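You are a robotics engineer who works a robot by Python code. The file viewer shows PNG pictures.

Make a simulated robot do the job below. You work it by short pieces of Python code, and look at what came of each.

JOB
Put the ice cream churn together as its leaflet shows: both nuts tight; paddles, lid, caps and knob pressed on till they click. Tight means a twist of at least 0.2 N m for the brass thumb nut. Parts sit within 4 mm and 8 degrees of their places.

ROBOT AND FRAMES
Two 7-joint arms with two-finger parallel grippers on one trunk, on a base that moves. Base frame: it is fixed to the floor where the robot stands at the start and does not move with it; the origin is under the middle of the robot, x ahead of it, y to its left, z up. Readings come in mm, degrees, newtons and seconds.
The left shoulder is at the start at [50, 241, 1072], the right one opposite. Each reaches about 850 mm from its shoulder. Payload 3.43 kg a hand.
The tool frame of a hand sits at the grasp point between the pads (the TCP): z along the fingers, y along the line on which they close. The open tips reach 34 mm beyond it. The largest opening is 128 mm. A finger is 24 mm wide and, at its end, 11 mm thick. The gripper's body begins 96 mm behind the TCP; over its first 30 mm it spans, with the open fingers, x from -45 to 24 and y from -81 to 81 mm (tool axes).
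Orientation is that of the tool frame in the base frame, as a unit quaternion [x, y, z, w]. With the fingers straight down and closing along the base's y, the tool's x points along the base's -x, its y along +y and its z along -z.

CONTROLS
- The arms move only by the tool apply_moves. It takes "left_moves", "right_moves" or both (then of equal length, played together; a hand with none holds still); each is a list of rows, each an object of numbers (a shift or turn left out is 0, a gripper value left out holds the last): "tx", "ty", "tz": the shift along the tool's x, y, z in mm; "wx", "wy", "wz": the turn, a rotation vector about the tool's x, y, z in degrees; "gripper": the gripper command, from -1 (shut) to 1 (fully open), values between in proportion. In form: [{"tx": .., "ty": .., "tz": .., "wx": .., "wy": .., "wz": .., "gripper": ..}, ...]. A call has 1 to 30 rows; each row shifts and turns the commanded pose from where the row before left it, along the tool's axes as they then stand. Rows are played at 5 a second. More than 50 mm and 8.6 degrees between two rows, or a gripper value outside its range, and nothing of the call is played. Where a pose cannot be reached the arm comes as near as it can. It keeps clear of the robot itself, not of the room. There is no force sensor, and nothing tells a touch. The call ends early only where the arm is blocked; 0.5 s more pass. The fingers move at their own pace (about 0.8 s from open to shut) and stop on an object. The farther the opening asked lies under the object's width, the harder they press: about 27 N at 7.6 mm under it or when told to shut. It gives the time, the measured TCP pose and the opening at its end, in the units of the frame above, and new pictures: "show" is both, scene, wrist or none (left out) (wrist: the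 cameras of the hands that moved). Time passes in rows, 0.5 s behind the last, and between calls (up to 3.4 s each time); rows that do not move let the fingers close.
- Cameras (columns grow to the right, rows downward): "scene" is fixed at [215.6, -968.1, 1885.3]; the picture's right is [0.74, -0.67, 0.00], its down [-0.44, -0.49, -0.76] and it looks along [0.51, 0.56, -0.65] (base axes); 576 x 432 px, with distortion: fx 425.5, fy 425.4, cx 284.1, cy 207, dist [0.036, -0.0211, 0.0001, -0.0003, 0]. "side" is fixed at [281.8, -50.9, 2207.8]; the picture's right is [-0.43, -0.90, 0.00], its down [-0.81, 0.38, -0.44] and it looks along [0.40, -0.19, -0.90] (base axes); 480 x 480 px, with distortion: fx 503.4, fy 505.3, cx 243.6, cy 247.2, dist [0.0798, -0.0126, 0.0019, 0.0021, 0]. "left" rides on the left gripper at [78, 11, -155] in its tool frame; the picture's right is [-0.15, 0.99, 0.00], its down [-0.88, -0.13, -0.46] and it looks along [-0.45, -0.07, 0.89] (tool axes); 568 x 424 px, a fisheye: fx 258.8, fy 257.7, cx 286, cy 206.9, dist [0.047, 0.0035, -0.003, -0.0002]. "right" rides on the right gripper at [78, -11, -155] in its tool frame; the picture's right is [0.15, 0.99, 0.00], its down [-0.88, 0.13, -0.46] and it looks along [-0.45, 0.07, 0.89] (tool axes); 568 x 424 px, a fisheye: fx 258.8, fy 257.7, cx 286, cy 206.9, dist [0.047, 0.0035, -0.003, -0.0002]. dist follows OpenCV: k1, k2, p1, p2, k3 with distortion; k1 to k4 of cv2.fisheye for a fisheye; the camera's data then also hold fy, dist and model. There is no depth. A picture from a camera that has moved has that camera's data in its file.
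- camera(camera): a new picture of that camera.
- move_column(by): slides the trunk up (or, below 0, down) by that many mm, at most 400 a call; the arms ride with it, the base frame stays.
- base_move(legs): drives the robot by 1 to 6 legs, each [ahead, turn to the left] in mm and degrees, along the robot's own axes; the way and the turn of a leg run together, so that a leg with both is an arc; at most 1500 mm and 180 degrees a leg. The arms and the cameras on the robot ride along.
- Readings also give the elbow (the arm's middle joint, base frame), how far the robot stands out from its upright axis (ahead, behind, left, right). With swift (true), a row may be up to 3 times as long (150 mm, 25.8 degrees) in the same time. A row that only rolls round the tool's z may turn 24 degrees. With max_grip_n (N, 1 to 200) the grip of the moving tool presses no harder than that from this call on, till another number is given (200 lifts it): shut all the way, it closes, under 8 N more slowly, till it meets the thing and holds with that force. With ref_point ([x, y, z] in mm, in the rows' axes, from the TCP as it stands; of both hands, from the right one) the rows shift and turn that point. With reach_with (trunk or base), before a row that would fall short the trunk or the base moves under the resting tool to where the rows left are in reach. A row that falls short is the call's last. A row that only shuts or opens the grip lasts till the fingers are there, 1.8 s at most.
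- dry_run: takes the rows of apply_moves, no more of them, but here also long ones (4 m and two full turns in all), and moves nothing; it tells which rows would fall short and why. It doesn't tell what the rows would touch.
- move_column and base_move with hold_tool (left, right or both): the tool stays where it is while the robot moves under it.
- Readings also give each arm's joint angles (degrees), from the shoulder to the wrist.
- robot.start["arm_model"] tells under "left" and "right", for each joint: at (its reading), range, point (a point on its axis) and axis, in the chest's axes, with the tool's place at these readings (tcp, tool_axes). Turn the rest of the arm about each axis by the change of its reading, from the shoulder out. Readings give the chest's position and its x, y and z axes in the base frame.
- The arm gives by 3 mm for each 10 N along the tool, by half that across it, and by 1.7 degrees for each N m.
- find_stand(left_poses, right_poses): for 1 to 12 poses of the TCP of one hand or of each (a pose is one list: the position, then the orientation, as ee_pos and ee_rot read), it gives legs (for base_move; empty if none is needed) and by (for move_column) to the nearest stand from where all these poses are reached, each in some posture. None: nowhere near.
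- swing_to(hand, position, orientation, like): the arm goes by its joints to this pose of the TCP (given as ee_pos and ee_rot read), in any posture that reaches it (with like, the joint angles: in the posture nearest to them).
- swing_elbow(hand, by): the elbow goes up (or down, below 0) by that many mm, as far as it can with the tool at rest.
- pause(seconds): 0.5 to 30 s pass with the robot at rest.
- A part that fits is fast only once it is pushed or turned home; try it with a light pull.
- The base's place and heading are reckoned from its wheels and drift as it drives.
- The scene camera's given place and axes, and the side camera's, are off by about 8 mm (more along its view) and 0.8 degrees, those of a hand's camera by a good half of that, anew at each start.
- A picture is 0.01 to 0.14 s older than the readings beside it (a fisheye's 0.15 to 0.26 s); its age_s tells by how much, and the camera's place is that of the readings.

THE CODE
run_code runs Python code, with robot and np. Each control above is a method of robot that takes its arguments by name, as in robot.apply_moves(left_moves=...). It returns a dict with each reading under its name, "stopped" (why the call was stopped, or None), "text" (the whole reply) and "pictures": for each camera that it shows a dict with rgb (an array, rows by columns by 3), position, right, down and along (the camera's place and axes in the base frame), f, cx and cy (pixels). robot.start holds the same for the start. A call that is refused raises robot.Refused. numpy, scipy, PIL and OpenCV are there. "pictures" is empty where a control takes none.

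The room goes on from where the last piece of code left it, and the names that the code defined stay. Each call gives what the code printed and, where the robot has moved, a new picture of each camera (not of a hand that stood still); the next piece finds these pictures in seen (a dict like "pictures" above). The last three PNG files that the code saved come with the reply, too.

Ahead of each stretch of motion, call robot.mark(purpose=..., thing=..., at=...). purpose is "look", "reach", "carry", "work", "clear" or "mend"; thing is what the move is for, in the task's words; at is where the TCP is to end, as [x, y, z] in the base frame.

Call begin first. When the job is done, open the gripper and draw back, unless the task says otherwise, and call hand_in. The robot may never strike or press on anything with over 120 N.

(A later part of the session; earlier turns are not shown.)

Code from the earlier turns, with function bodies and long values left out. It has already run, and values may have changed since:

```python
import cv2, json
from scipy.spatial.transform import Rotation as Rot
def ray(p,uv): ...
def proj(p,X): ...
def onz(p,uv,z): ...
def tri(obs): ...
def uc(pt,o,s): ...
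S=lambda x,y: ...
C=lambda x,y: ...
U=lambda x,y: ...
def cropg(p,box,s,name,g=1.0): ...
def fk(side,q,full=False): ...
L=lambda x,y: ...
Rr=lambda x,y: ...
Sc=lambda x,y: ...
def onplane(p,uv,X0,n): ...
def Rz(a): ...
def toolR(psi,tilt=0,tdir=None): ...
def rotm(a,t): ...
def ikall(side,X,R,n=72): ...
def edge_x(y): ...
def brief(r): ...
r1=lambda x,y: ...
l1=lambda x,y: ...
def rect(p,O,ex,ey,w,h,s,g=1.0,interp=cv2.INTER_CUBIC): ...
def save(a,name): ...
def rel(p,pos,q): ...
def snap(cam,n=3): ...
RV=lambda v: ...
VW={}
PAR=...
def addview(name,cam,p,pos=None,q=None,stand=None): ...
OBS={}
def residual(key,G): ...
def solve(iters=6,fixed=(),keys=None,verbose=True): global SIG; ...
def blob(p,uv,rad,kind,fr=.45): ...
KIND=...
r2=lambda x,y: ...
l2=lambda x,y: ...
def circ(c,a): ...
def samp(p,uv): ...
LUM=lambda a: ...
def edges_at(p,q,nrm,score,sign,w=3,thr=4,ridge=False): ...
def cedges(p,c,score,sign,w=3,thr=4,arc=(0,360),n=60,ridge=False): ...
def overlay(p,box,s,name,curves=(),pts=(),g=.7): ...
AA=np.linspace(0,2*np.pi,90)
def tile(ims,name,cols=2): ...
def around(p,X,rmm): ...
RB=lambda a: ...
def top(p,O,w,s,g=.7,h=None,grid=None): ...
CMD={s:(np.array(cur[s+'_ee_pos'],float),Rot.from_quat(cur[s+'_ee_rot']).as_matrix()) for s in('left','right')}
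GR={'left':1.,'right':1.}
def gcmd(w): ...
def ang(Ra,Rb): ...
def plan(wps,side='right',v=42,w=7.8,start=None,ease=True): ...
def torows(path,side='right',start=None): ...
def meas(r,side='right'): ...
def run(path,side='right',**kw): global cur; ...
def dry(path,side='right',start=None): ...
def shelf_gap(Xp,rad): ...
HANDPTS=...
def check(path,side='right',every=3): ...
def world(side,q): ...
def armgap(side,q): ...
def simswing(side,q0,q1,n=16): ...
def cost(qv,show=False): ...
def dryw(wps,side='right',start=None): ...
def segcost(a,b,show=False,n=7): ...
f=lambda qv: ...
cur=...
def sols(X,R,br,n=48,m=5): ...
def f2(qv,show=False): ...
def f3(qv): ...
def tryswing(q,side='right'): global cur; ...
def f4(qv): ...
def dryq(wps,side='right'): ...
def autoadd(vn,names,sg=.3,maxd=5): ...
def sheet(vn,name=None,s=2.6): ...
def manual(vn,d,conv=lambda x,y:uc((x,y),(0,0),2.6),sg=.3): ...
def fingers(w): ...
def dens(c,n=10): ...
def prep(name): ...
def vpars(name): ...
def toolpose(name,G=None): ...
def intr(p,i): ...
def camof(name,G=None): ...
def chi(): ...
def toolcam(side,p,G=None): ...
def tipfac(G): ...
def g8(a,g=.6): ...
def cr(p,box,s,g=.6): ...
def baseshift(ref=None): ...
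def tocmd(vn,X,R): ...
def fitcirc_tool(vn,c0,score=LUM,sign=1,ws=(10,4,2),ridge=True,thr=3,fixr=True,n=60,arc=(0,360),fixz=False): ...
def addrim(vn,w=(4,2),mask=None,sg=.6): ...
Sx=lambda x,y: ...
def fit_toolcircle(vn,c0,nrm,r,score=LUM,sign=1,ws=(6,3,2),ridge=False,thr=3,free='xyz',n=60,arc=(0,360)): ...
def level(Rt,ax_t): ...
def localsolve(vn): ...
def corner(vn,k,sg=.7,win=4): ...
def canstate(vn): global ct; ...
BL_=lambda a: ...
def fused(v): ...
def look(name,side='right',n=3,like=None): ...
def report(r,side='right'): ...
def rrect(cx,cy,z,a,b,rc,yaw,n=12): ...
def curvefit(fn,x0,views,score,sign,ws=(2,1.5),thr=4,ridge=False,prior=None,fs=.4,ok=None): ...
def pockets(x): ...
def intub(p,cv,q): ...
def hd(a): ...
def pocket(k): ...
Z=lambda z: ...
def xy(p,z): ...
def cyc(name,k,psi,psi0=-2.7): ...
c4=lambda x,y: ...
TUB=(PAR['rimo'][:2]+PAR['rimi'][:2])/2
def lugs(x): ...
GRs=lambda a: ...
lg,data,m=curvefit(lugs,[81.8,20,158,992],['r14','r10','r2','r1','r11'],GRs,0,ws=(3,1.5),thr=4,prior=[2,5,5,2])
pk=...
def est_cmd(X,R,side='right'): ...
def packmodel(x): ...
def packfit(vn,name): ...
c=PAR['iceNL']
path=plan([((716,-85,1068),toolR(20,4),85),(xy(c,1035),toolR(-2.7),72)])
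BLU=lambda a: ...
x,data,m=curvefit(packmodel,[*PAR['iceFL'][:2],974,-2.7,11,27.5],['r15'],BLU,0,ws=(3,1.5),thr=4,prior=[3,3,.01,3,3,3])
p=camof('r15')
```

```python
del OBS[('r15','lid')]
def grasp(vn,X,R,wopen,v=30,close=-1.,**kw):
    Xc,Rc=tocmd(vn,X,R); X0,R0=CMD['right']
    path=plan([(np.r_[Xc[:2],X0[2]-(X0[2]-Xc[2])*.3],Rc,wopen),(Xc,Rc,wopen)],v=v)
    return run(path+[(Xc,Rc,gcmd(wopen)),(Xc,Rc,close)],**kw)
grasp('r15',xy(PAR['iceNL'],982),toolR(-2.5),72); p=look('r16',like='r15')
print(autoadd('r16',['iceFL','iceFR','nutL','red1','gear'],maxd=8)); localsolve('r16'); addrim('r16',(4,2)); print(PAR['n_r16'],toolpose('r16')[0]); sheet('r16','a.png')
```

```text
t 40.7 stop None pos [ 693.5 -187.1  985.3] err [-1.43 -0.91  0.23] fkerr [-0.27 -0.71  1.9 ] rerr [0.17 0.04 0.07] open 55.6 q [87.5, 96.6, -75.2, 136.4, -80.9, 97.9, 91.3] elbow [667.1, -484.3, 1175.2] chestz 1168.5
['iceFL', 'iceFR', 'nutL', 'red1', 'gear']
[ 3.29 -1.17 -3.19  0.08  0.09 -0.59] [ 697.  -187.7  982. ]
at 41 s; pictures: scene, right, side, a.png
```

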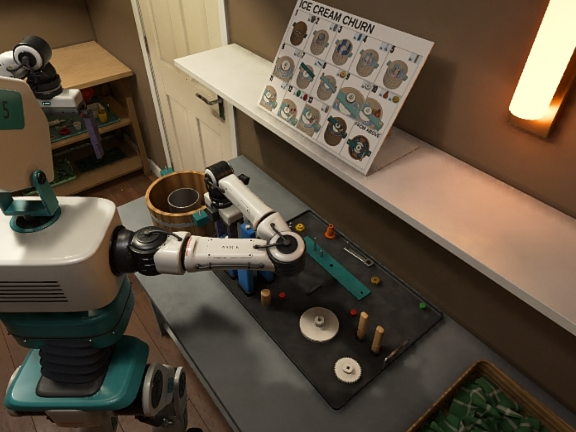

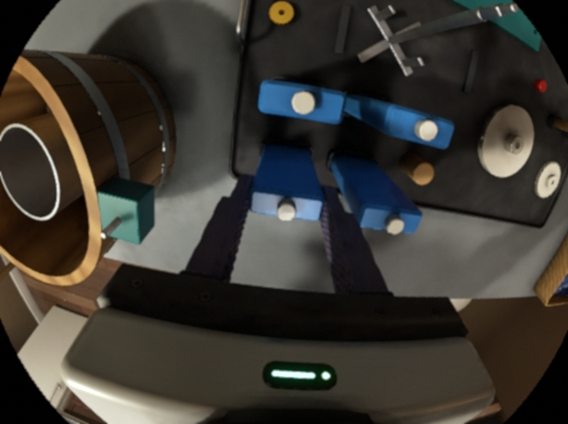

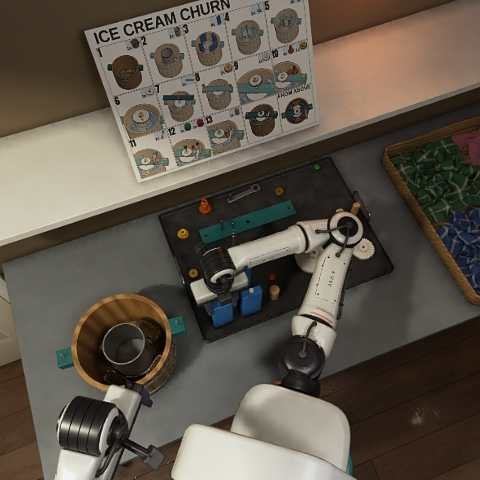

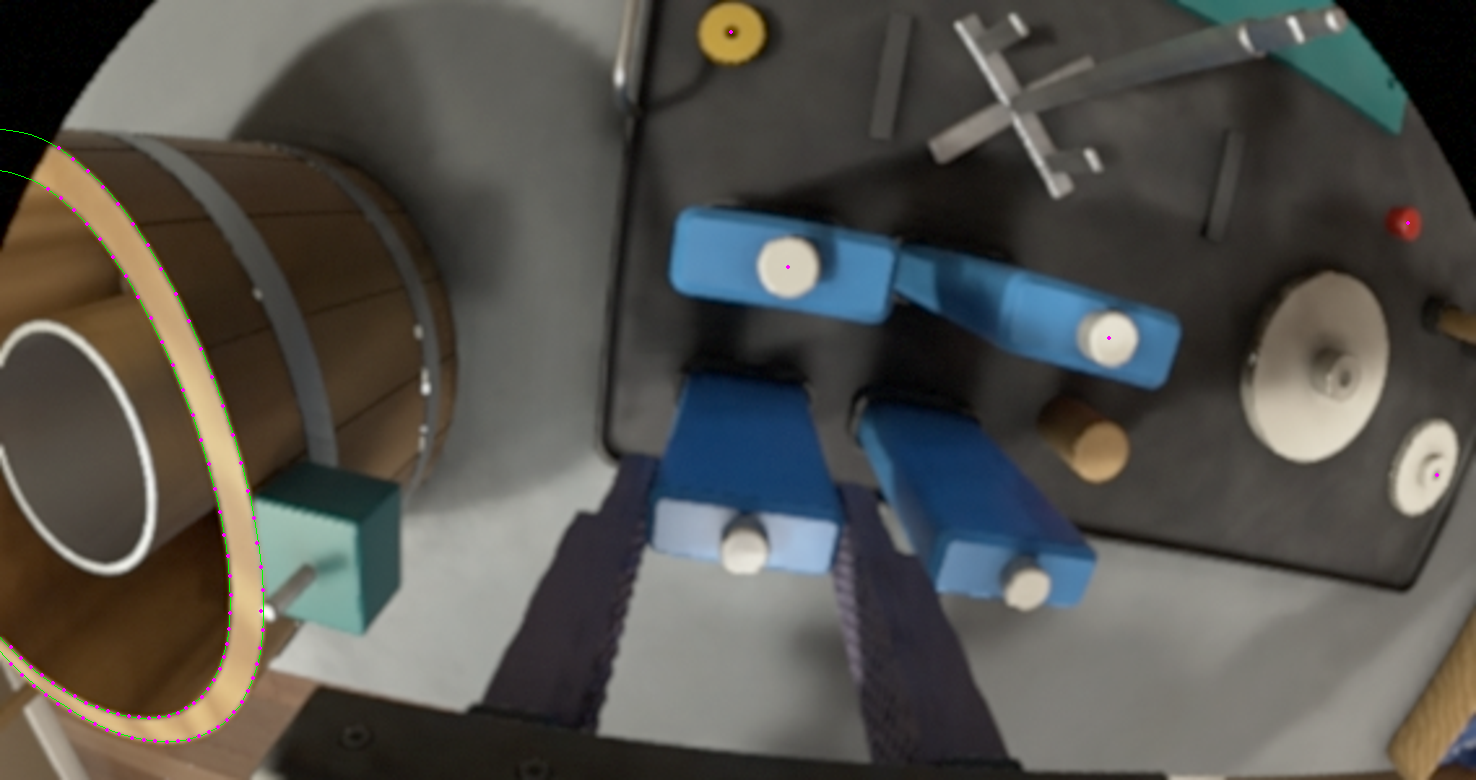

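```python
robot.mark(purpose='carry',thing='ice pack',at=[float(x) for x in xy(pocket(0),990)])
def carrypack(k,psi,via=(718,-148),zt=1176):
    X,R=CMD['right']; pk_=pocket(k); p0=-2.7
    wp=[(X+Z(32),R),(np.array([via[0],via[1],1045.]),toolR(p0*.75+.25*psi)),(np.array([732,-128,1150.]),toolR(p0*.35+.65*psi)),(np.array([(732+pk_[0])/2,-70,zt]),toolR(psi)),(xy(pk_,zt),toolR(psi))]
    path=plan(wp); pp=[(x,R_) for x,R_,g in path]; t=dryq(pp[-27:]+[(xy(pk_,990),toolR(psi))]); print(len(pp),t)
    print('gaps',min(min(shelf_gap(x+R_@h,0) for h in HANDPTS) for x,R_ in pp),min(shelf_gap(x-236*R_[:,2],52) for x,R_ in pp))
    return path,'every' in t
path,ok=carrypack(0,36.8)
if ok: run(path); p=look('r17'); overlay(p,(0,0,568,300),2.6,'a.png',[circ(PAR['rimo'],AA)]+pockets(pk),[])
```

```text
12 every row is in reach
gaps 19.365579875093204 61.30625039138363
t 43.8 stop None pos [ 765.1  118.7 1174.4] err [ 0.21  0.01 -1.6 ] fkerr [ 0.07 -0.39 -0.37] rerr [0.04 0.25 0.03] open 55.6 q [123.5, 25.5, -106.4, 57.7, -63.7, 105.0, 42.8] elbow [697.5, -163.5, 1321.5] chestz 1170.5
at 44 s; pictures: scene, right, side, a.png
```

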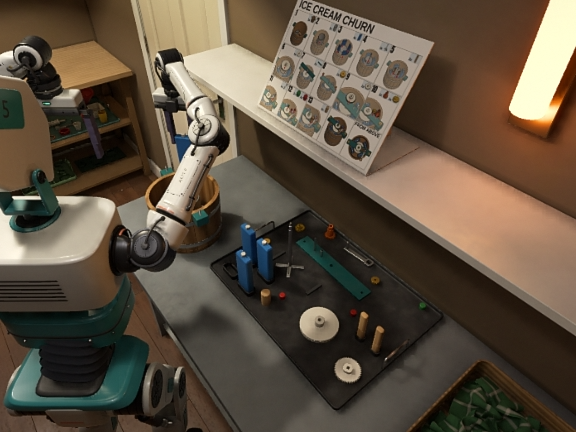

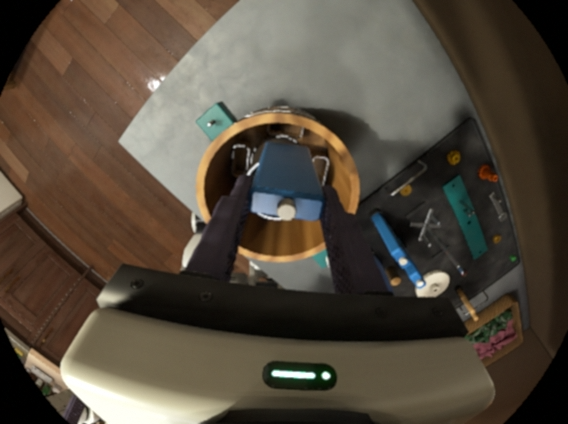

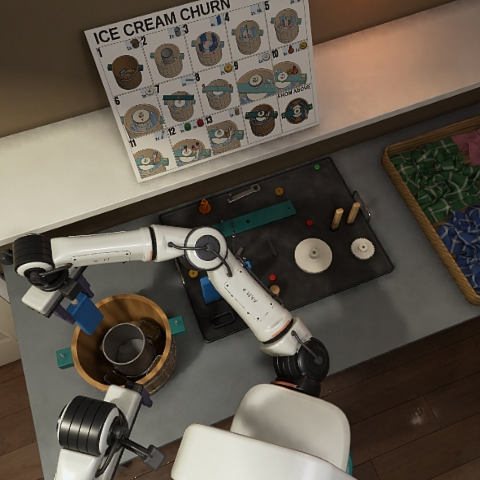

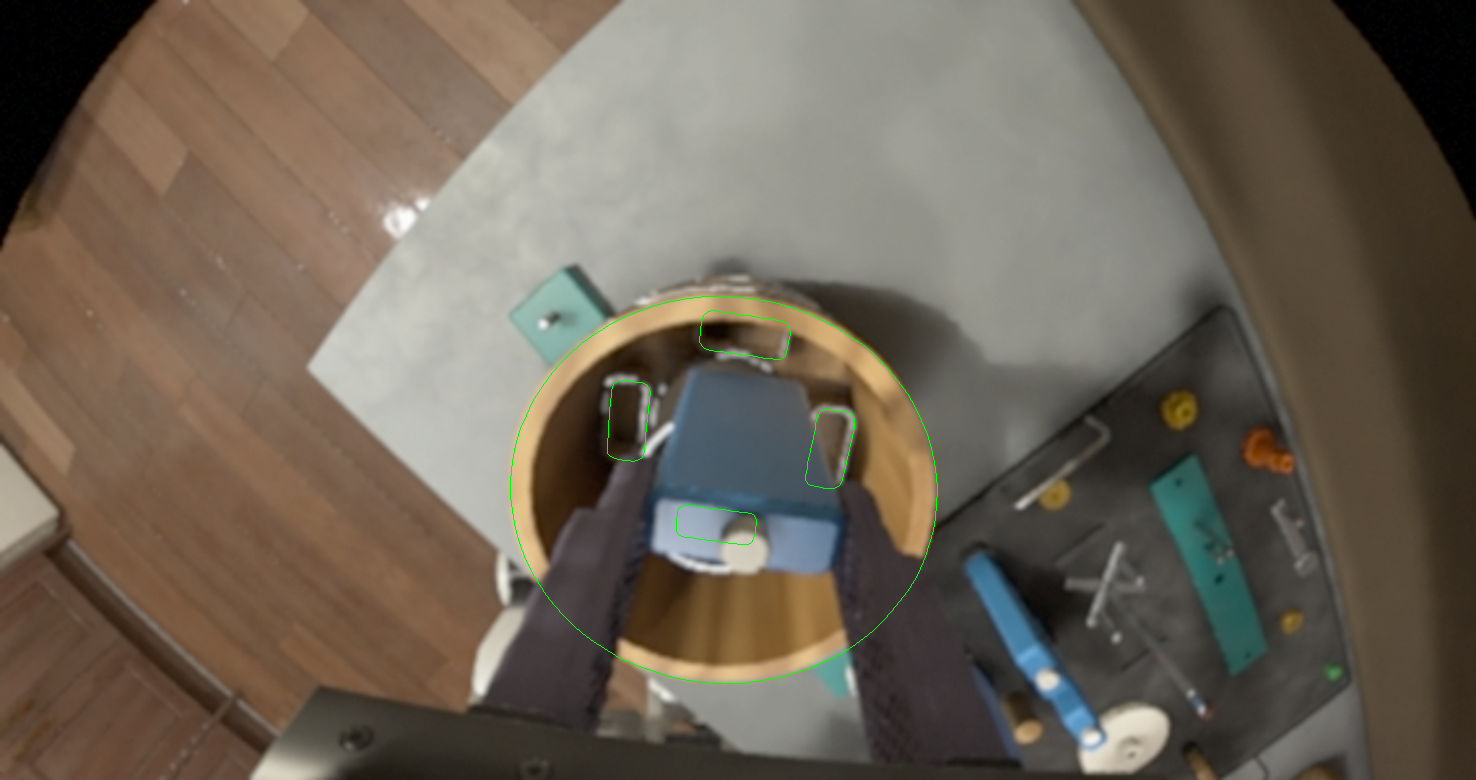

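```python
def packedges(x):
    R=RV(x[3:6]); O=np.array(x[:3]); L=150
    T=lambda a,b,n:O+np.linspace(a,b,n)@R.T
    return [T([8.5,27.5,60],[8.5,27.5,L-8],14),T([10.5,20,L-1],[10.5,-20,L-1],14),T([8.5,-27.5,L-8],[8.5,-27.5,60],14),T([-10,-22,.5],[-10,-9,.5],6),T([-10,9,.5],[-10,22,.5],6)]
BMR=lambda a:a[...,2]-a[...,0]
def packinhand(vn,x0=(0,0,10,0,0,0)):
    p=toolcam('right',VW[vn]['p']); x,data,m=curvefit(packedges,np.array(x0,float),[p],BMR,0,ws=(3,1.5),thr=3,prior=[2,.7,1.5,2,2,.7])
    uv=blob(p,proj(p,x[:3]+[0,0,-8]),10,'white')
    R=RV(x[3:6]); print('pack in hand',x,'bottom',x[:3]+R@[0,0,150],'m %.2f'%m,'cap',onz(p,uv,x[2]-8))
    return x,overlay(p,(230,120,340,240),6,None,packedges(x),[d[3][d[2]] for d in data])
autoadd('r17',['yellow','nutR','bh_L','bh_R','green']); OBS[('r17','tabc')]=(Sx(308,368),.7); OBS[('r17','studL')]=(Sx(544,323),.7); addrim('r17'); solve(3,verbose=False); print(PAR['n_r17'])
x16,i1=packinhand('r16'); x17,i2=packinhand('r17'); tile([i1,i2],'a.png')
Xt,Rt=toolpose('r16'); print('upright in r16 would be',Rt.T@(xy(PAR['iceNL'],972)-Xt),Rt.T@(xy(PAR['iceNL'],822)-Xt))
```

```text
[-0.69 -0.7   1.13 -0.14 -0.17  0.17]
pack in hand [ 2.94 -0.61  6.8   0.   -1.76  0.55] bottom [ -1.67  -0.63 156.73] m 0.32 cap [ 0.7  -0.03 -1.2 ]
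pack in hand [-0.37 -0.59 12.26  0.11  0.1   0.35] bottom [ -0.11  -0.87 162.26] m 0.14 cap [-2.24 -3.48  4.26]
upright in r16 would be [ 0.21 -1.44 10.42] [ -0.3   -0.74 160.41]
at 44 s; pictures: a.png
```

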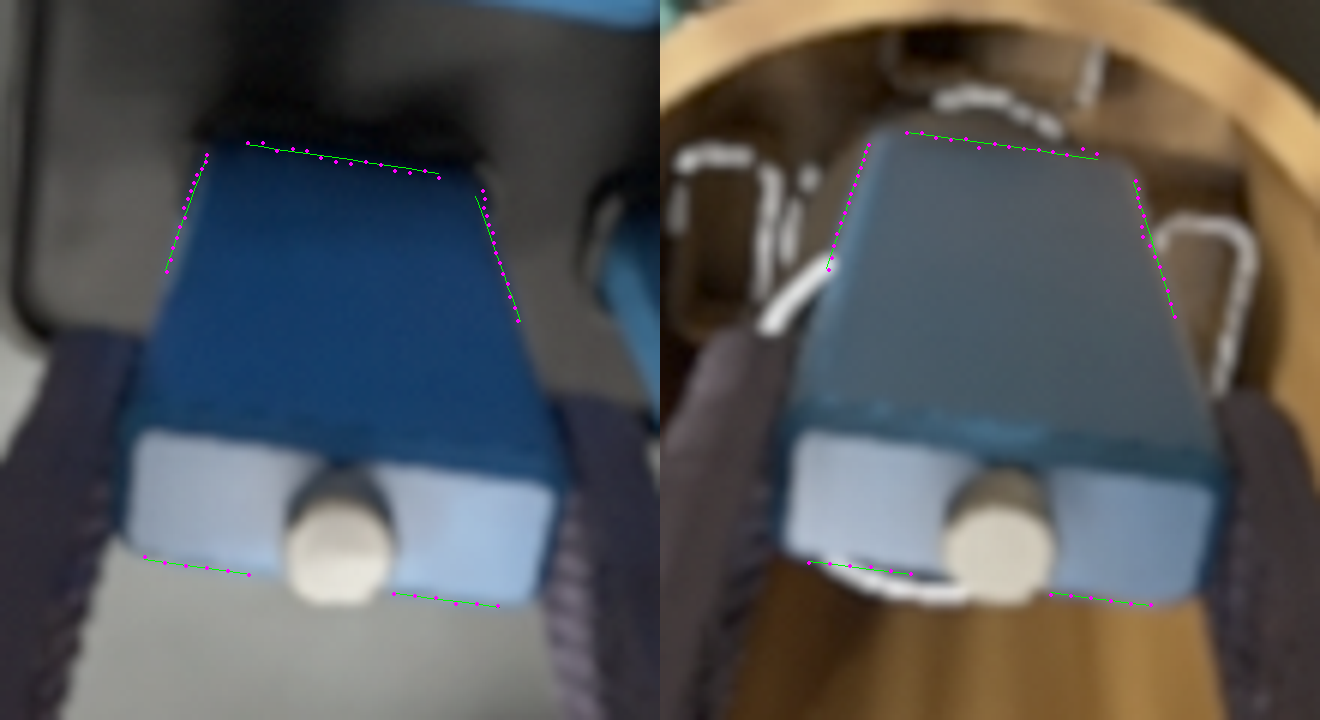

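```python
TUB=(PAR['rimo'][:2]+PAR['rimi'][:2])/2
pb=np.array([-.2,-.8,161.]); Rn=toolR(36.85); Xn=xy(pocket(0),869)-Rn@pb
Xc,Rc=tocmd('r17',Xn,Rn); print(Xc-CMD['right'][0])
run(plan([(Xc+Z(110),Rc),(Xc,Rc)],v=40)); p=look('r18',like='r17'); addrim('r18',(6,3,2))
overlay(camof('r18'),(0,0,568,300),2.6,'a.png',[circ(PAR['rimo'],AA),circ(PAR['rimi'],AA)]+pockets(pk)+lugs(lg),[proj(camof('r18'),PAR[k]) for k in list(KIND)+['tabc','tabc2','studL','studR']])
```

```text
[  -0.28    1.74 -143.28]
t 45.3 stop None pos [ 764.8  119.9 1029.1] err [ 0.2  -0.53 -3.62] fkerr [ 1.59  0.26 -5.01] rerr [0.17 0.05 0.1 ] open 55.6 q [113.0, 32.9, -111.0, 75.3, -69.7, 87.0, 50.3] elbow [727.0, -178.4, 1272.7] chestz 1173.2
at 45 s; pictures: scene, right, side, a.png
```

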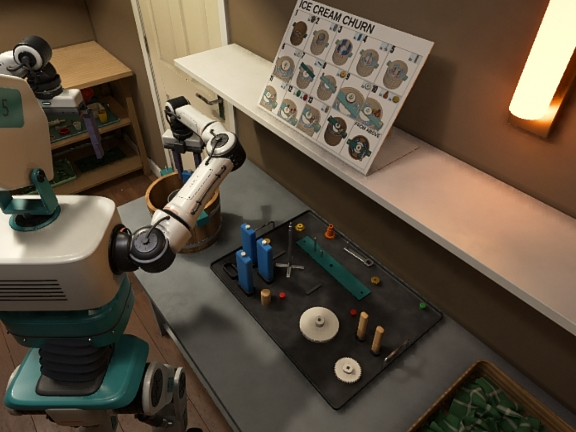

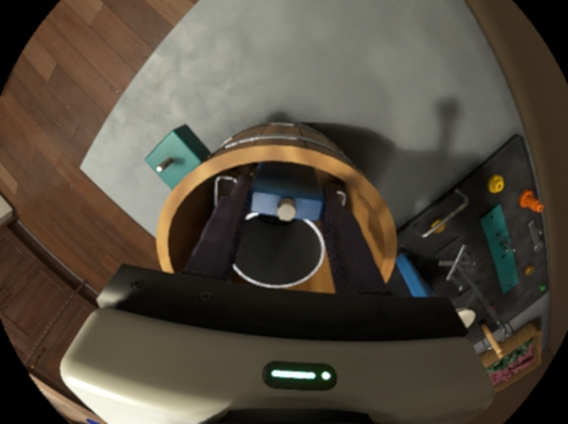

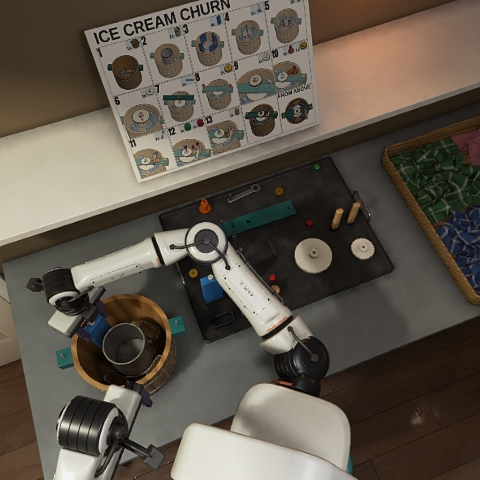

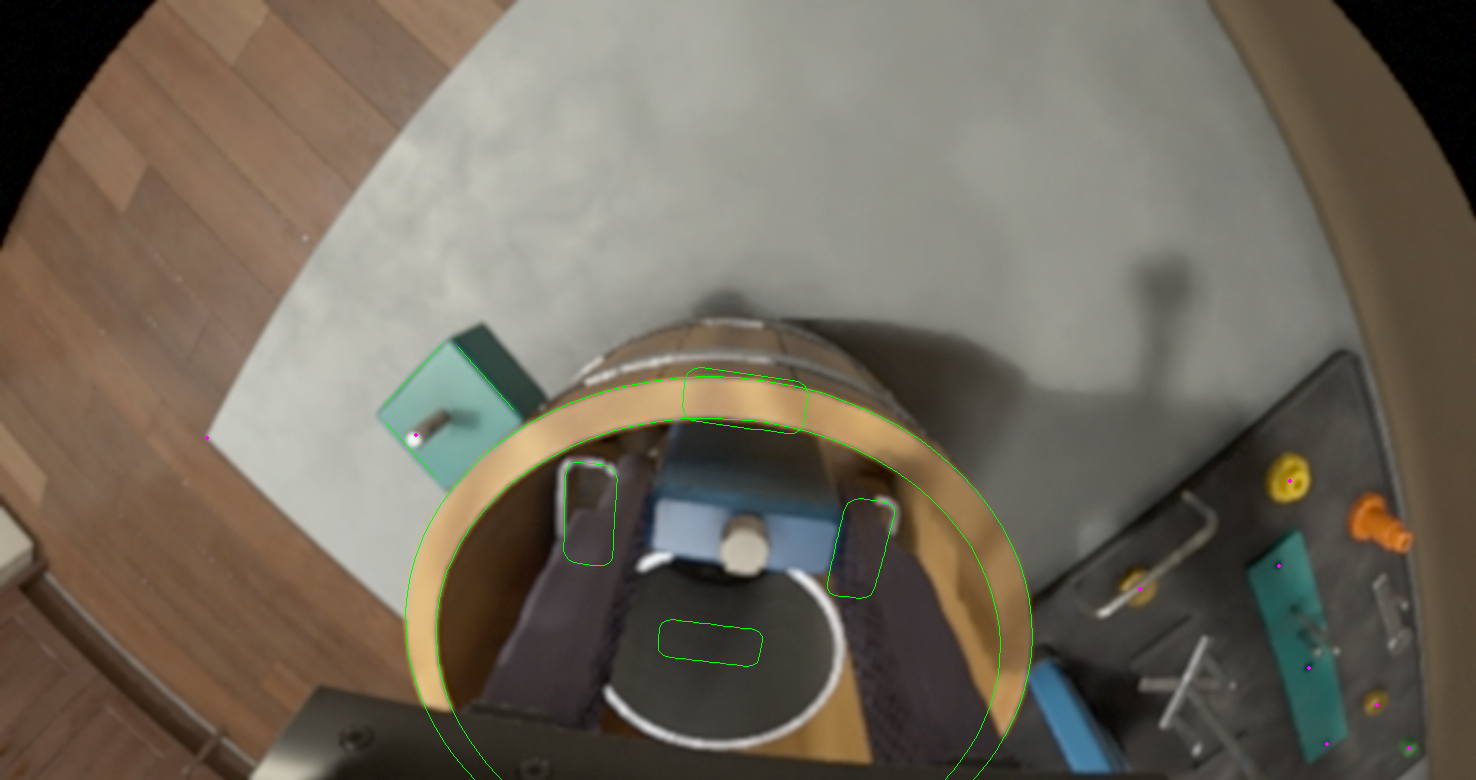

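```python
autoadd('r18',['yellow','nutR','bh_L','bh_mid','bh_R','green'],maxd=3); OBS[('r18','tabc')]=(Sx(207,437),.7); OBS[('r18','studL')]=(Sx(414,439),.7); localsolve('r18')
def packoff(vn,k):
    Xt,Rt=toolpose(vn); B=Xt+Rt@pb; d=B-xy(pocket(k),B[2]); a=36.85+90*k
    print('tool',Xt,'n',PAR['n_'+vn],'bottom z %.1f radial %.2f tangential %.2f'%(B[2],d@hd(a),d@hd(a+90)),'rot err',Rot.from_matrix(Rt@toolR(np.degrees(np.arctan2(Rt[1,0],Rt[0,0]))).T).as_rotvec(degrees=True),'psi %.2f'%np.degrees(np.arctan2(Rt[1,0],Rt[0,0]))); return d,B
d,B=packoff('r18',0); print(SIG['n_r18'])
```

```text
tool [ 768.7  122.6 1028. ] n [ 2.02  2.85  1.95 -0.31  0.26 -0.05] bottom z 867.0 radial 4.59 tangential 1.43 rot err [-0.02  0.12 -0.  ] psi 36.76
[0.11 0.12 0.25 0.08 0.12 0.06]
at 45 s; pictures: none, as the robot has not moved
```

```python
def gravtorque(q,side='right'):
    X,R,pts,ax=fk(side,q,True)
    ms=[(2.0,(pts[1]+pts[3])/2,2),(1.0,pts[3],3),(1.0,(pts[3]+pts[5])/2,4),(.6,pts[5],5),(1.1,X-150*R[:,2]+R[:,0]*3,7)]
    return np.array([sum(np.cross(c-pts[j],[0,0,-9.81*m])@ax[j] for m,c,lv in ms if lv>j)/1000 for j in range(7)])
def errtable(names):
    D=[]
    for a,b in zip(names[:-1],names[1:]):
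        v=VW[b]; Xt,Rt=toolpose(b); Xf,Rf,_=world('right',v['q'])
        e=np.r_[Xt-v['X'],Rot.from_matrix(Rt@v['R'].T).as_rotvec(degrees=True)]
        J=np.r_[v['Jv']*np.pi/180,v['Jw']]; D.append((b,e,J,v['q']-VW[a]['q'],gravtorque(v['q']),v['q']))
    return D
good=['r2','r3','r4','r5','r6','r7','r8','r9','r10','r11','r12','r13','r14','r15','r16','r17','r18']
D=[d for d in errtable(good) if d[0] not in('r9','r13')]
for d in D: print(d[0],d[1],'dq',np.round(d[3]),'tau',np.round(d[4],1))
Wt=np.array([1,1,1,6,6,6.])
def fitmodel(feats,pri):
    A=[];b=[]
    for n,e,J,dq,tau,q in D:
        F=feats(dq,tau,q); A.append(np.hstack([J*f[None,:] for f in F]+[np.eye(6)[:,:3]])*Wt[:,None]); b.append(e*Wt)
    A=np.vstack(A); b=np.concatenate(b); Lm=np.diag(np.r_[np.repeat(1/np.array(pri),7),[.3]*3]); H_=np.linalg.inv(A.T@A+Lm@Lm); x=H_@A.T@b
    r=b-A@x; loo=np.concatenate([np.linalg.solve(np.eye(6)-A[i:i+6]@H_@A[i:i+6].T,r[i:i+6]) for i in range(0,len(b),6)])
    print('rms %.2f loo %.2f'%(r.std(),loo.std()),x[:-3].reshape(-1,7).round(2).tolist(),x[-3:]); return x
one=np.ones(7)
fitmodel(lambda dq,t,q:[one],[.4]); fitmodel(lambda dq,t,q:[one,np.tanh(dq/1.)],[.4,.4]); fitmodel(lambda dq,t,q:[one,np.tanh(t/.3)],[.4,.4]); fitmodel(lambda dq,t,q:[one,q/100],[.4,.4])
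fitmodel(lambda dq,t,q:[one,np.tanh(dq/1.)*np.exp(-(t/1.5)**2),np.tanh(t/.5)],[.4,.4,.4]);
```

```text
r3 [ 0.54  0.31 -1.02  0.2  -0.17  0.46] dq [ 37. -12. -15.  43.  -5. -10.  46.] tau [-0.8 -6.5 -3.4  5.1  0.1  0.1  0. ]
r4 [ 0.63  3.29 -0.27 -0.19 -0.08  1.59] dq [ 32.   7. -52.  12. -22.  -8.  64.] tau [ 2.9 -4.2 -5.   3.7  0.1  0.1 -0. ]
r5 [ 2.63  3.3   0.13 -0.35  0.19  2.01] dq [ 12.   5. -29. -10. -22.  -8.  61.] tau [ 5.1 -2.6 -6.6  1.7  0.2  0.2 -0. ]
r6 [ 1.34  5.2   3.23 -0.96  1.16  2.45] dq [  4. -10. -12. -24. -11. -11.  44.] tau [ 4.7 -2.4 -7.4  0.7  0.2  0.2 -0. ]
r7 [-0.19  0.58 -0.07 -0.45  0.01  0.26] dq [  0. -14.  -1. -18.  -0.  -3.  -6.] tau [ 2.1 -2.7 -7.1  0.4  0.2  0.3  0. ]
r8 [ 2.58  1.16  0.09 -0.49  0.12  0.45] dq [  1. -14.  -9. -26.   6.  -8. -12.] tau [ 0.1 -2.6 -5.4  0.8  0.1  0.3  0. ]
r10 [ 0.49 -1.41 -0.99 -0.4  -0.05  0.34] dq [ 13. -60.  30.  55.   3.  37.   5.] tau [-13.2   0.5  -6.2   1.1   0.2   0.3  -0. ]
r11 [ 0.45  0.59 -0.87  0.03 -0.09  0.31] dq [-18.   6.  -8.  10. -14. -18.   2.] tau [-12.6  -1.2  -6.9  -0.4   0.2   0.3   0. ]
r12 [ 0.42  0.17  0.29  0.1  -0.22  0.43] dq [-3.  1. -2. -0. -3. -3. -1.] tau [-12.5  -1.6  -6.9  -0.7   0.2   0.3   0. ]
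r14 [ 1.17  0.27 -2.71 -0.07 -0.17  0.4 ] dq [19. -5.  3. -7. 18. 20. 11.] tau [-13.1   0.3  -6.5   0.9   0.2   0.2  -0. ]
r15 [ 2.53 -1.19 -1.9  -0.08 -0.07  0.32] dq [-1. 43. -2. 22. 17.  4. 43.] tau [-5.   0.5 -5.4  1.6  0.  -0.  -0. ]
r16 [ 2.79 -0.43 -3.75 -0.11 -0.03  0.36] dq [-5.  4. -6.  4. -7. -9. -2.] tau [-4.4 -0.5 -5.4  1.   0.   0.   0. ]
r17 [ 0.88 -1.62 -2.12 -0.35  0.04  0.55] dq [ 36. -71. -31. -79.  17.   7. -48.] tau [-16.8   1.4  -5.2   2.6   0.    0.    0. ]
r18 [ 2.67  1.8  -0.84 -0.47  0.37  0.41] dq [-10.   7.  -5.  18.  -6. -18.   8.] tau [-17.    1.3  -6.5   2.3   0.    0.    0. ]
rms 2.18 loo 2.43 [[-0.24, -0.04, 0.08, 0.2, -0.11, -0.0, -0.54]] [1.95 0.68 0.12]
rms 1.82 loo 2.30 [[-0.31, -0.04, 0.13, 0.18, -0.17, 0.04, -0.44], [-0.0, -0.12, -0.03, -0.38, -0.1, 0.06, -0.39]] [ 1.34  0.17 -0.17]
rms 1.99 loo 2.37 [[-0.35, -0.06, 0.08, -0.18, -0.28, -0.02, -0.64], [-0.04, 0.28, -0.08, 0.25, 0.25, 0.05, 0.2]] [0.44 0.18 0.13]
rms 1.83 loo 2.40 [[0.07, 0.47, 0.12, -0.24, -0.5, 0.0, -0.69], [-0.47, -0.84, -0.14, 0.09, -0.27, 0.13, 0.07]] [-0.56  0.25 -0.07]
rms 1.75 loo 2.39 [[-0.39, -0.05, 0.07, -0.19, -0.26, -0.03, -0.56], [0.23, 0.11, 0.01, -0.23, -0.07, 0.1, -0.35], [-0.04, 0.3, -0.07, 0.2, 0.05, 0.19, 0.08]] [0.05 0.13 0.23]
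at 45 s; pictures: none, as the robot has not moved
```

```python
def nudge(d,v=12,**kw):
    X,R=CMD['right']; return run(plan([(X+np.array(d,float),R)],v=v,ease=False),**kw)
def track(vn,ref,box_mask=None):
    pass
def tubview(vn,like,marks=('yellow','nutR','bh_L','bh_mid','bh_R','green'),ref=None):
    p=look(vn,like=like); addrim(vn,(6,3,2)); autoadd(vn,marks,maxd=3)
    # carry hand-marked points over from the reference view by template matching
    for k in('tabc','tabc2','studL','studR'):
        if (like,k) in OBS:
            u0=OBS[(like,k)][0]; u1=proj(camof(vn),PAR[k])+u0-proj(camof(like),PAR[k])
            if not(10<u1[0]<558 and 10<u1[1]<280): continue
            g0=cv2.cvtColor(VW[like]['p']['rgb'],cv2.COLOR_RGB2GRAY); g1=cv2.cvtColor(p['rgb'],cv2.COLOR_RGB2GRAY)
            o,st,er=cv2.calcOpticalFlowPyrLK(g0,g1,np.float32([[u0]]),np.float32([[u1]]),winSize=(11,11),maxLevel=0,flags=cv2.OPTFLOW_USE_INITIAL_FLOW)
            if st[0,0] and np.linalg.norm(o[0,0]-u1)<3: OBS[(vn,k)]=(o[0,0].astype(float),.7)
    localsolve(vn); return camof(vn)
nudge(-d+Z(-5)); p=tubview('r19','r18'); d,B=packoff('r19',0)
```

```text
Traceback (most recent call last):
  File "code71", line 17, in <module>
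    nudge(-d+Z(-5)); p=tubview('r19','r18'); d,B=packoff('r19',0)
          ^^
TypeError: bad operand type for unary -: 'tuple'
at 45 s; pictures: none, as the robot has not moved
```

```python
off,B=packoff('r18',0); nudge(-off+Z(-5)); p=tubview('r19','r18'); off,B=packoff('r19',0)
```

```text
tool [ 768.7  122.6 1028. ] n [ 2.02  2.85  1.95 -0.31  0.26 -0.05] bottom z 867.0 radial 4.59 tangential 1.43 rot err [-0.02  0.12 -0.  ] psi 36.76
t 45.9 stop None pos [ 764.   117.6 1024.3] err [ 2.21  1.07 -3.42] fkerr [ 1.66  0.99 -4.73] rerr [0.17 0.05 0.1 ] open 55.6 q [112.9, 33.6, -111.2, 76.9, -70.0, 86.4, 51.2] elbow [730.6, -182.6, 1270.3] chestz 1173.2
tool [ 764.55  119.6  1023.36] n [ 0.55  2.92  2.22 -0.06 -0.17  0.02] bottom z 862.4 radial 0.99 tangential 1.50 rot err [ 0.3  -0.31  0.  ] psi 36.86
at 46 s; pictures: scene, right, side
```

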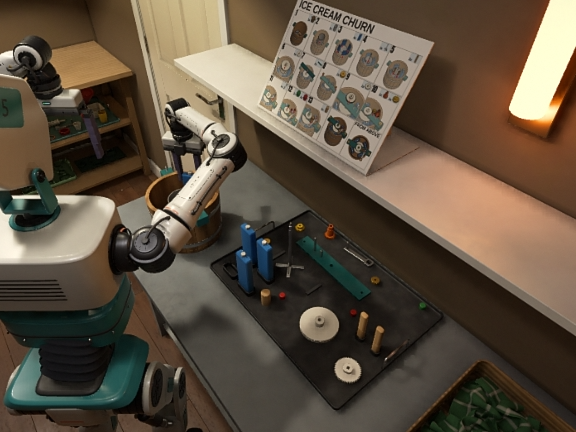

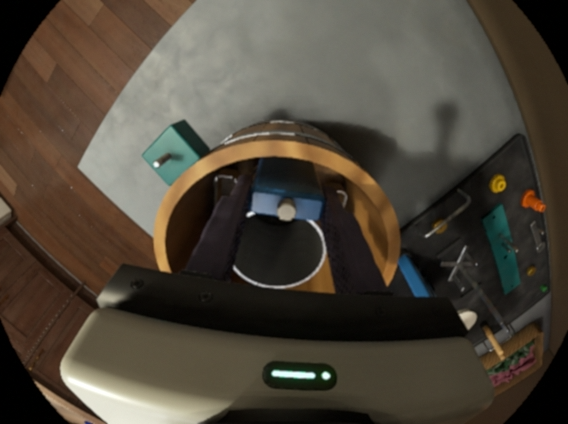

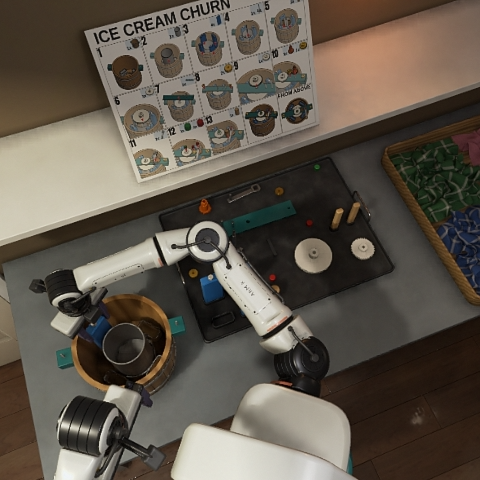

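```python
X,R=CMD['right']; X1=X-off
run([(X1+Z(-2),R,-1.),(X1+Z(-7),R,-1.),(X1+Z(-13),R,-1.)]); p=tubview('r20','r19'); off,B=packoff('r20',0)
def capz(vn):
    p=toolcam('right',VW[vn]['p']); return blob(p,proj(p,[0,0,2]),10,'white')
print(capz('r19'),capz('r20'))
```

```text
t 47.4 stop None pos [ 764.4  115.6 1013. ] err [ 2.5   0.86 -1.72] fkerr [ 1.2   0.5  -3.41] rerr [0.38 0.12 0.1 ] open 55.6 q [112.0, 34.4, -111.5, 78.3, -70.8, 85.0, 51.6] elbow [730.8, -185.3, 1264.2] chestz 1173.2
tool [ 764.43  117.26 1010.52] n [ 0.68  2.62  0.77 -0.08 -0.23  0.01] bottom z 849.5 radial -0.30 tangential 0.10 rot err [ 0.46 -0.29  0.  ] psi 36.91
[279.29 209.34] [281.46 210.74]
at 47 s; pictures: scene, right, side
```

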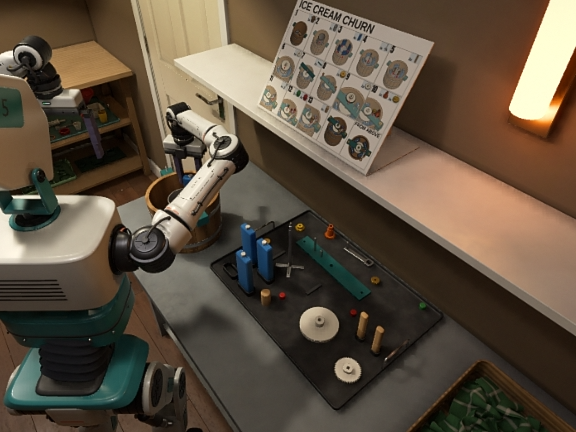

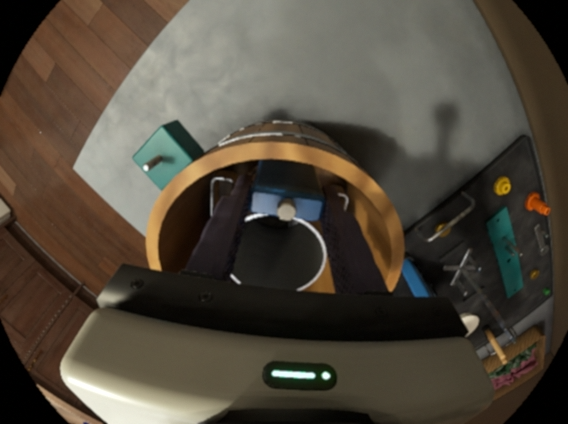

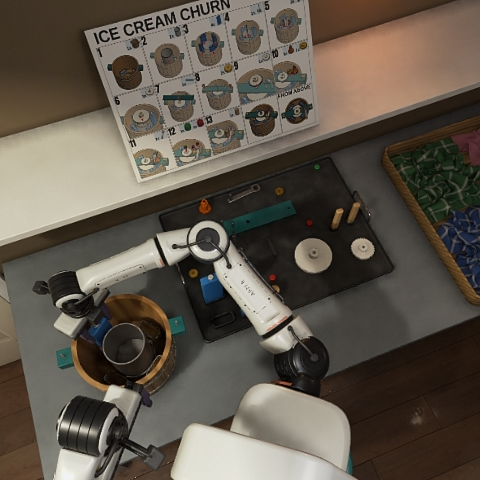

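```python
def seatpack(B):
    X,R=CMD['right']; dz=B[2]-828.5
    run([(X-Z(dz*.45),R,-1.),(X-Z(dz*.85),R,-1.),(X-Z(dz),R,-1.)]); 
def leavepack(nextname,vn):
    X,R=CMD['right']; robot.mark(purpose='clear',thing='ice pack',at=[float(x) for x in X+Z(80)])
    path=[(X,R,gcmd(66))]; GR['right']=gcmd(66); path+=plan([(X+Z(76),R,68)],start=(X,R),v=45); run(path)
    return look(vn)
seatpack(B); p=leavepack('iceNR','r21'); addrim('r21',(6,3,2)); p=camof('r21')
overlay(p,(120,60,450,300),4,'a.png',[rrect(*pocket(0)[:2],979,11,27.5,3,36.85)],[proj(p,xy(pocket(0),986.5))])
```

```text
t 48.4 stop None pos [761.  115.5 994. ] err [-0.9   0.76  0.31] fkerr [-0.3   1.08 -0.83] rerr [ 0.42 -0.35  0.21] open 55.6 q [110.5, 34.7, -112.1, 79.8, -72.3, 82.7, 52.7] elbow [732.8, -186.5, 1259.3] chestz 1173.2
t 50.4 stop None pos [ 762.1  114.8 1070.4] err [0.2  0.06 0.71] fkerr [-0.16  0.17  1.22] rerr [ 0.13  0.16 -0.15] open 67.7 q [117.5, 32.5, -110.6, 74.1, -66.7, 91.4, 49.9] elbow [722.3, -185.6, 1289.7] chestz 1169.6
at 50 s; pictures: scene, right, side, a.png
```

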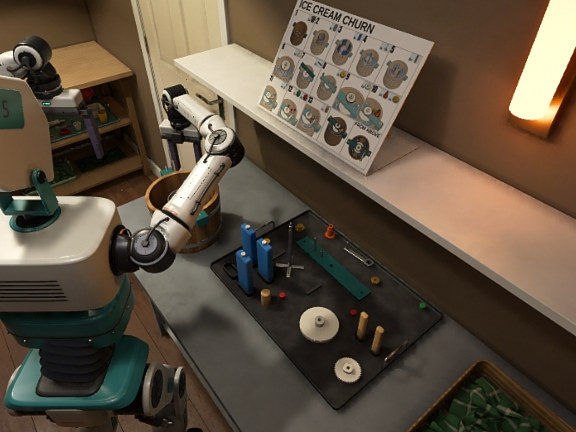

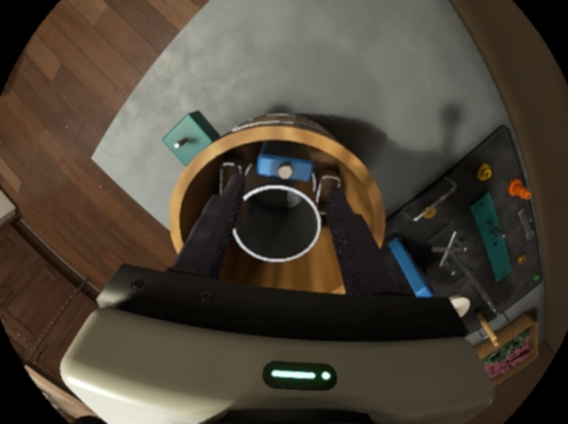

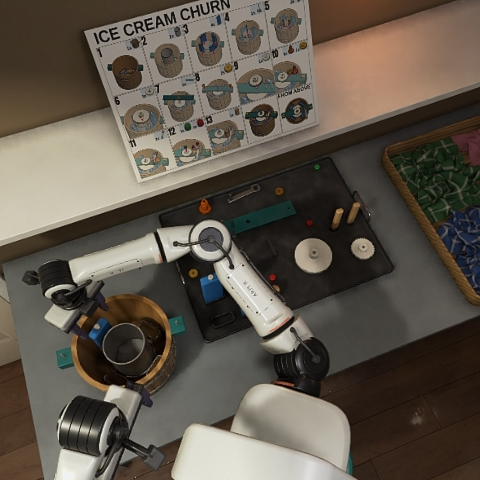

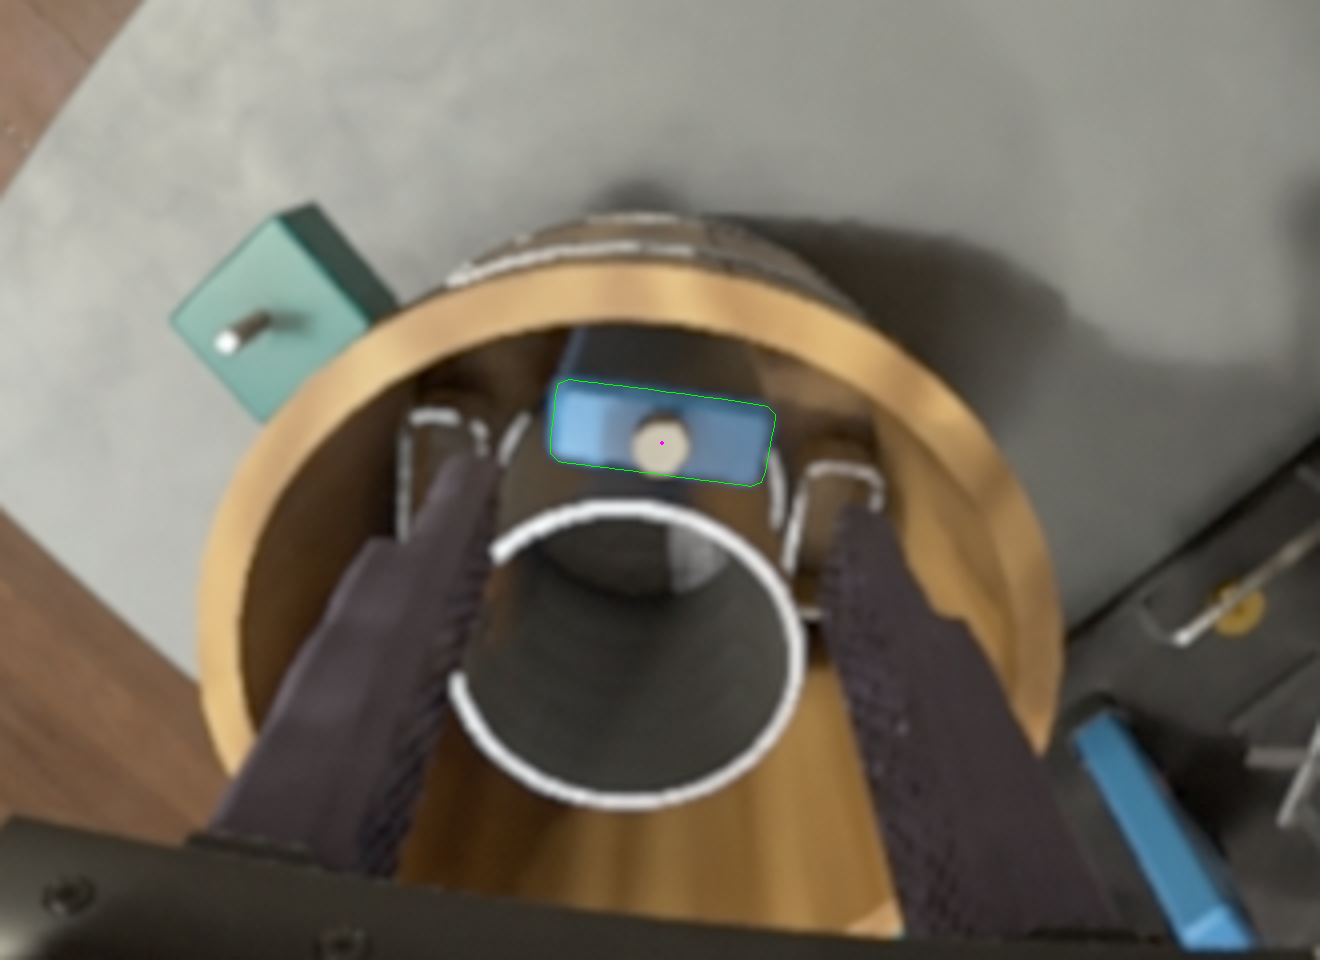

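```python
LEFT=['iceNR','iceFL','iceFR']
def topack(name,vn):
    c=PAR[name]; robot.mark(purpose='reach',thing='ice pack',at=[float(x) for x in xy(c,983)])
    X,R=CMD['right']; ps=np.degrees(np.arctan2(R[1,0],R[0,0]))
    path=plan([((725,-100,1066),toolR(ps*.3),70),(xy(c,1036)+[-1.5,0,0],toolR(-2.7),70)])
    if 'every' not in dry(path)['text']: return
    run(path); p=look(vn,like='r15'); print(autoadd(vn,LEFT+['nutL','red1','bh_R','bh_L','bh_mid'],maxd=8)); localsolve(vn); print(PAR['n_'+vn],toolpose(vn)[0]); sheet(vn,'a.png')
topack('iceNR','r22')
```

```text
11 rows; every row is in reach
t 53.8 stop None pos [ 690.9 -272.1 1031.9] err [-1.02 -1.32 -4.1 ] fkerr [-0.24 -0.48 -4.14] rerr [ 0.35  0.11 -0.05] open 69.7 q [113.2, 111.7, -83.6, 136.5, -74.5, 115.0, 78.7] elbow [610.5, -528.8, 1137.5] chestz 1172.0
['iceNR', 'iceFL', 'iceFR', 'nutL', 'red1', 'bh_R']
[ 1.71 -1.34 -3.12  0.1   0.17 -0.35] [ 693.56 -272.6  1029.36]
at 54 s; pictures: scene, right, side, a.png
```

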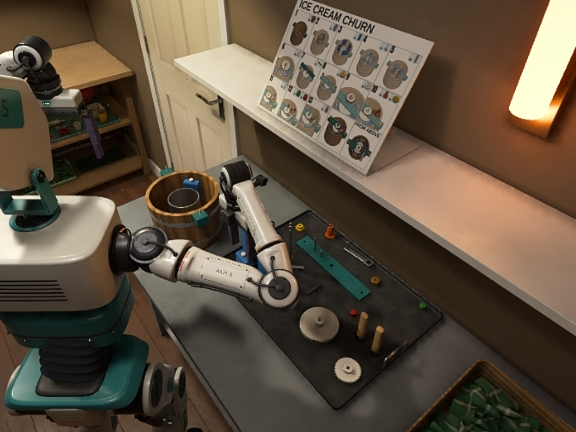

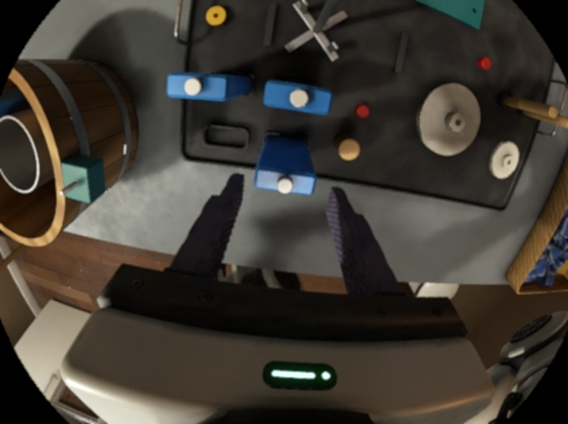

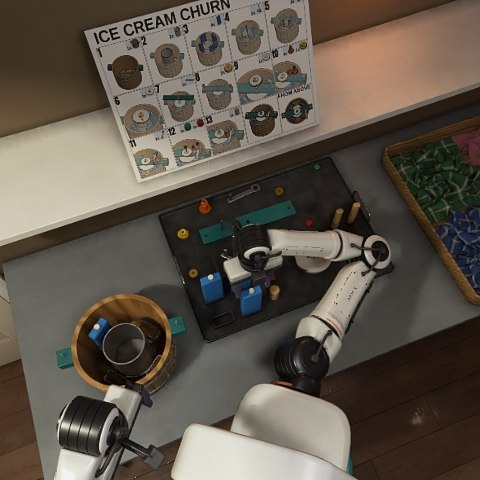

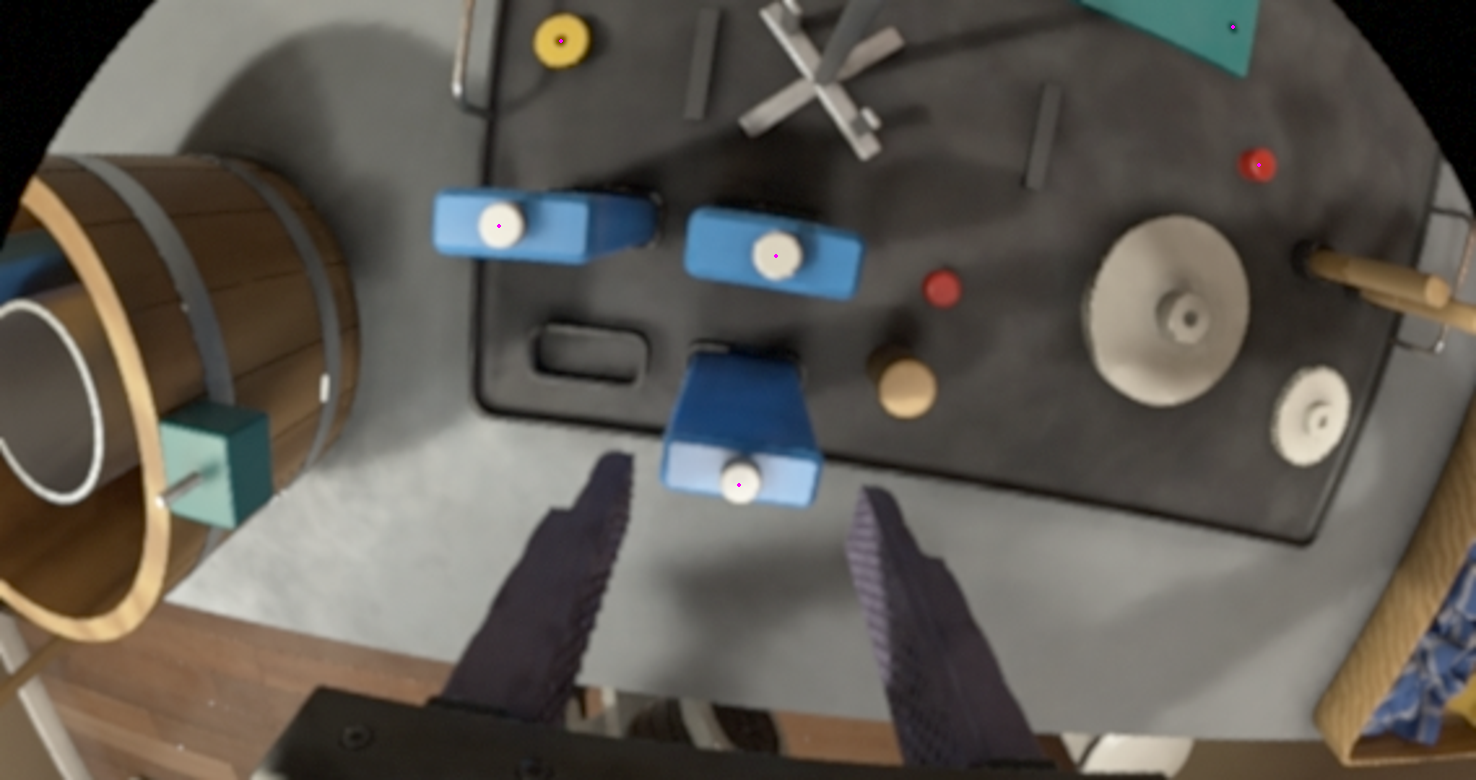

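```python
def carrypack(k,psi,via=(712,-155),zt=1176):
    X,R=CMD['right']; pk_=pocket(k); p0=-2.7
    wp=[(X+Z(32),R),(np.array([via[0],via[1],1045.]),toolR(p0*.75+.25*psi)),(np.array([720,-132,1150.]),toolR(p0*.35+.65*psi)),(np.array([(720+pk_[0])/2,min(-70,pk_[1]-60),zt]),toolR(psi)),(xy(pk_,zt),toolR(psi))]
    path=plan(wp); pp=[(x,R_) for x,R_,g in path]; t=dryq(pp[-27:]+[(xy(pk_,990),toolR(psi))]); print(len(pp),t)
    print('gaps',min(min(shelf_gap(x+R_@h,0) for h in HANDPTS) for x,R_ in pp),min(shelf_gap(x-236*R_[:,2],52) for x,R_ in pp))
    return path,'every' in t
grasp('r22',xy(PAR['iceNR'],980),toolR(-2.5),70); LEFT.remove('iceNR')
robot.mark(purpose='carry',thing='ice pack',at=[float(x) for x in xy(pocket(1),990)])
path,ok=carrypack(1,-53.15)
if ok and abs(cur['right_gripper_width']-55.6)<2:
    run(path); p=look('r23'); addrim('r23',(6,3,2)); p=camof('r23'); x23,i2=packinhand('r23'); i2.save('b.png')
    overlay(p,(0,0,568,300),2.6,'a.png',[circ(PAR['rimo'],AA)]+pockets(pk)+lugs(lg),[proj(p,PAR[k]) for k in list(KIND)+['tabc','tabc2','studL','studR']])
```

```text
t 55.8 stop None pos [ 691.2 -269.1  984.4] err [-0.57 -0.14 -2.24] fkerr [ 0.24  0.02 -1.13] rerr [-0.11 -0.05 -0.28] open 55.4 q [99.7, 115.4, -84.3, 139.4, -81.7, 102.5, 76.1] elbow [587.4, -539.7, 1152.0] chestz 1171.7
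15 every row is in reach
gaps 31.591554921612214 93.27487213348536
t 59.7 stop None pos [ 659.5  133.8 1173.5] err [ 0.28 -0.6  -2.5 ] fkerr [ 0.33 -0.08 -2.6 ] rerr [0.31 0.1  0.07] open 55.4 q [130.6, 22.3, -110.2, 74.1, -53.6, 97.5, 148.9] elbow [671.7, -162.5, 1357.7] chestz 1173.2
pack in hand [-1.18  0.71  9.88  2.16  0.16  1.98] bottom [ -0.68  -4.93 159.77] m 0.20 cap [-11.88  -3.26   1.88]
at 60 s; pictures: scene, right, side, b.png, a.png
```

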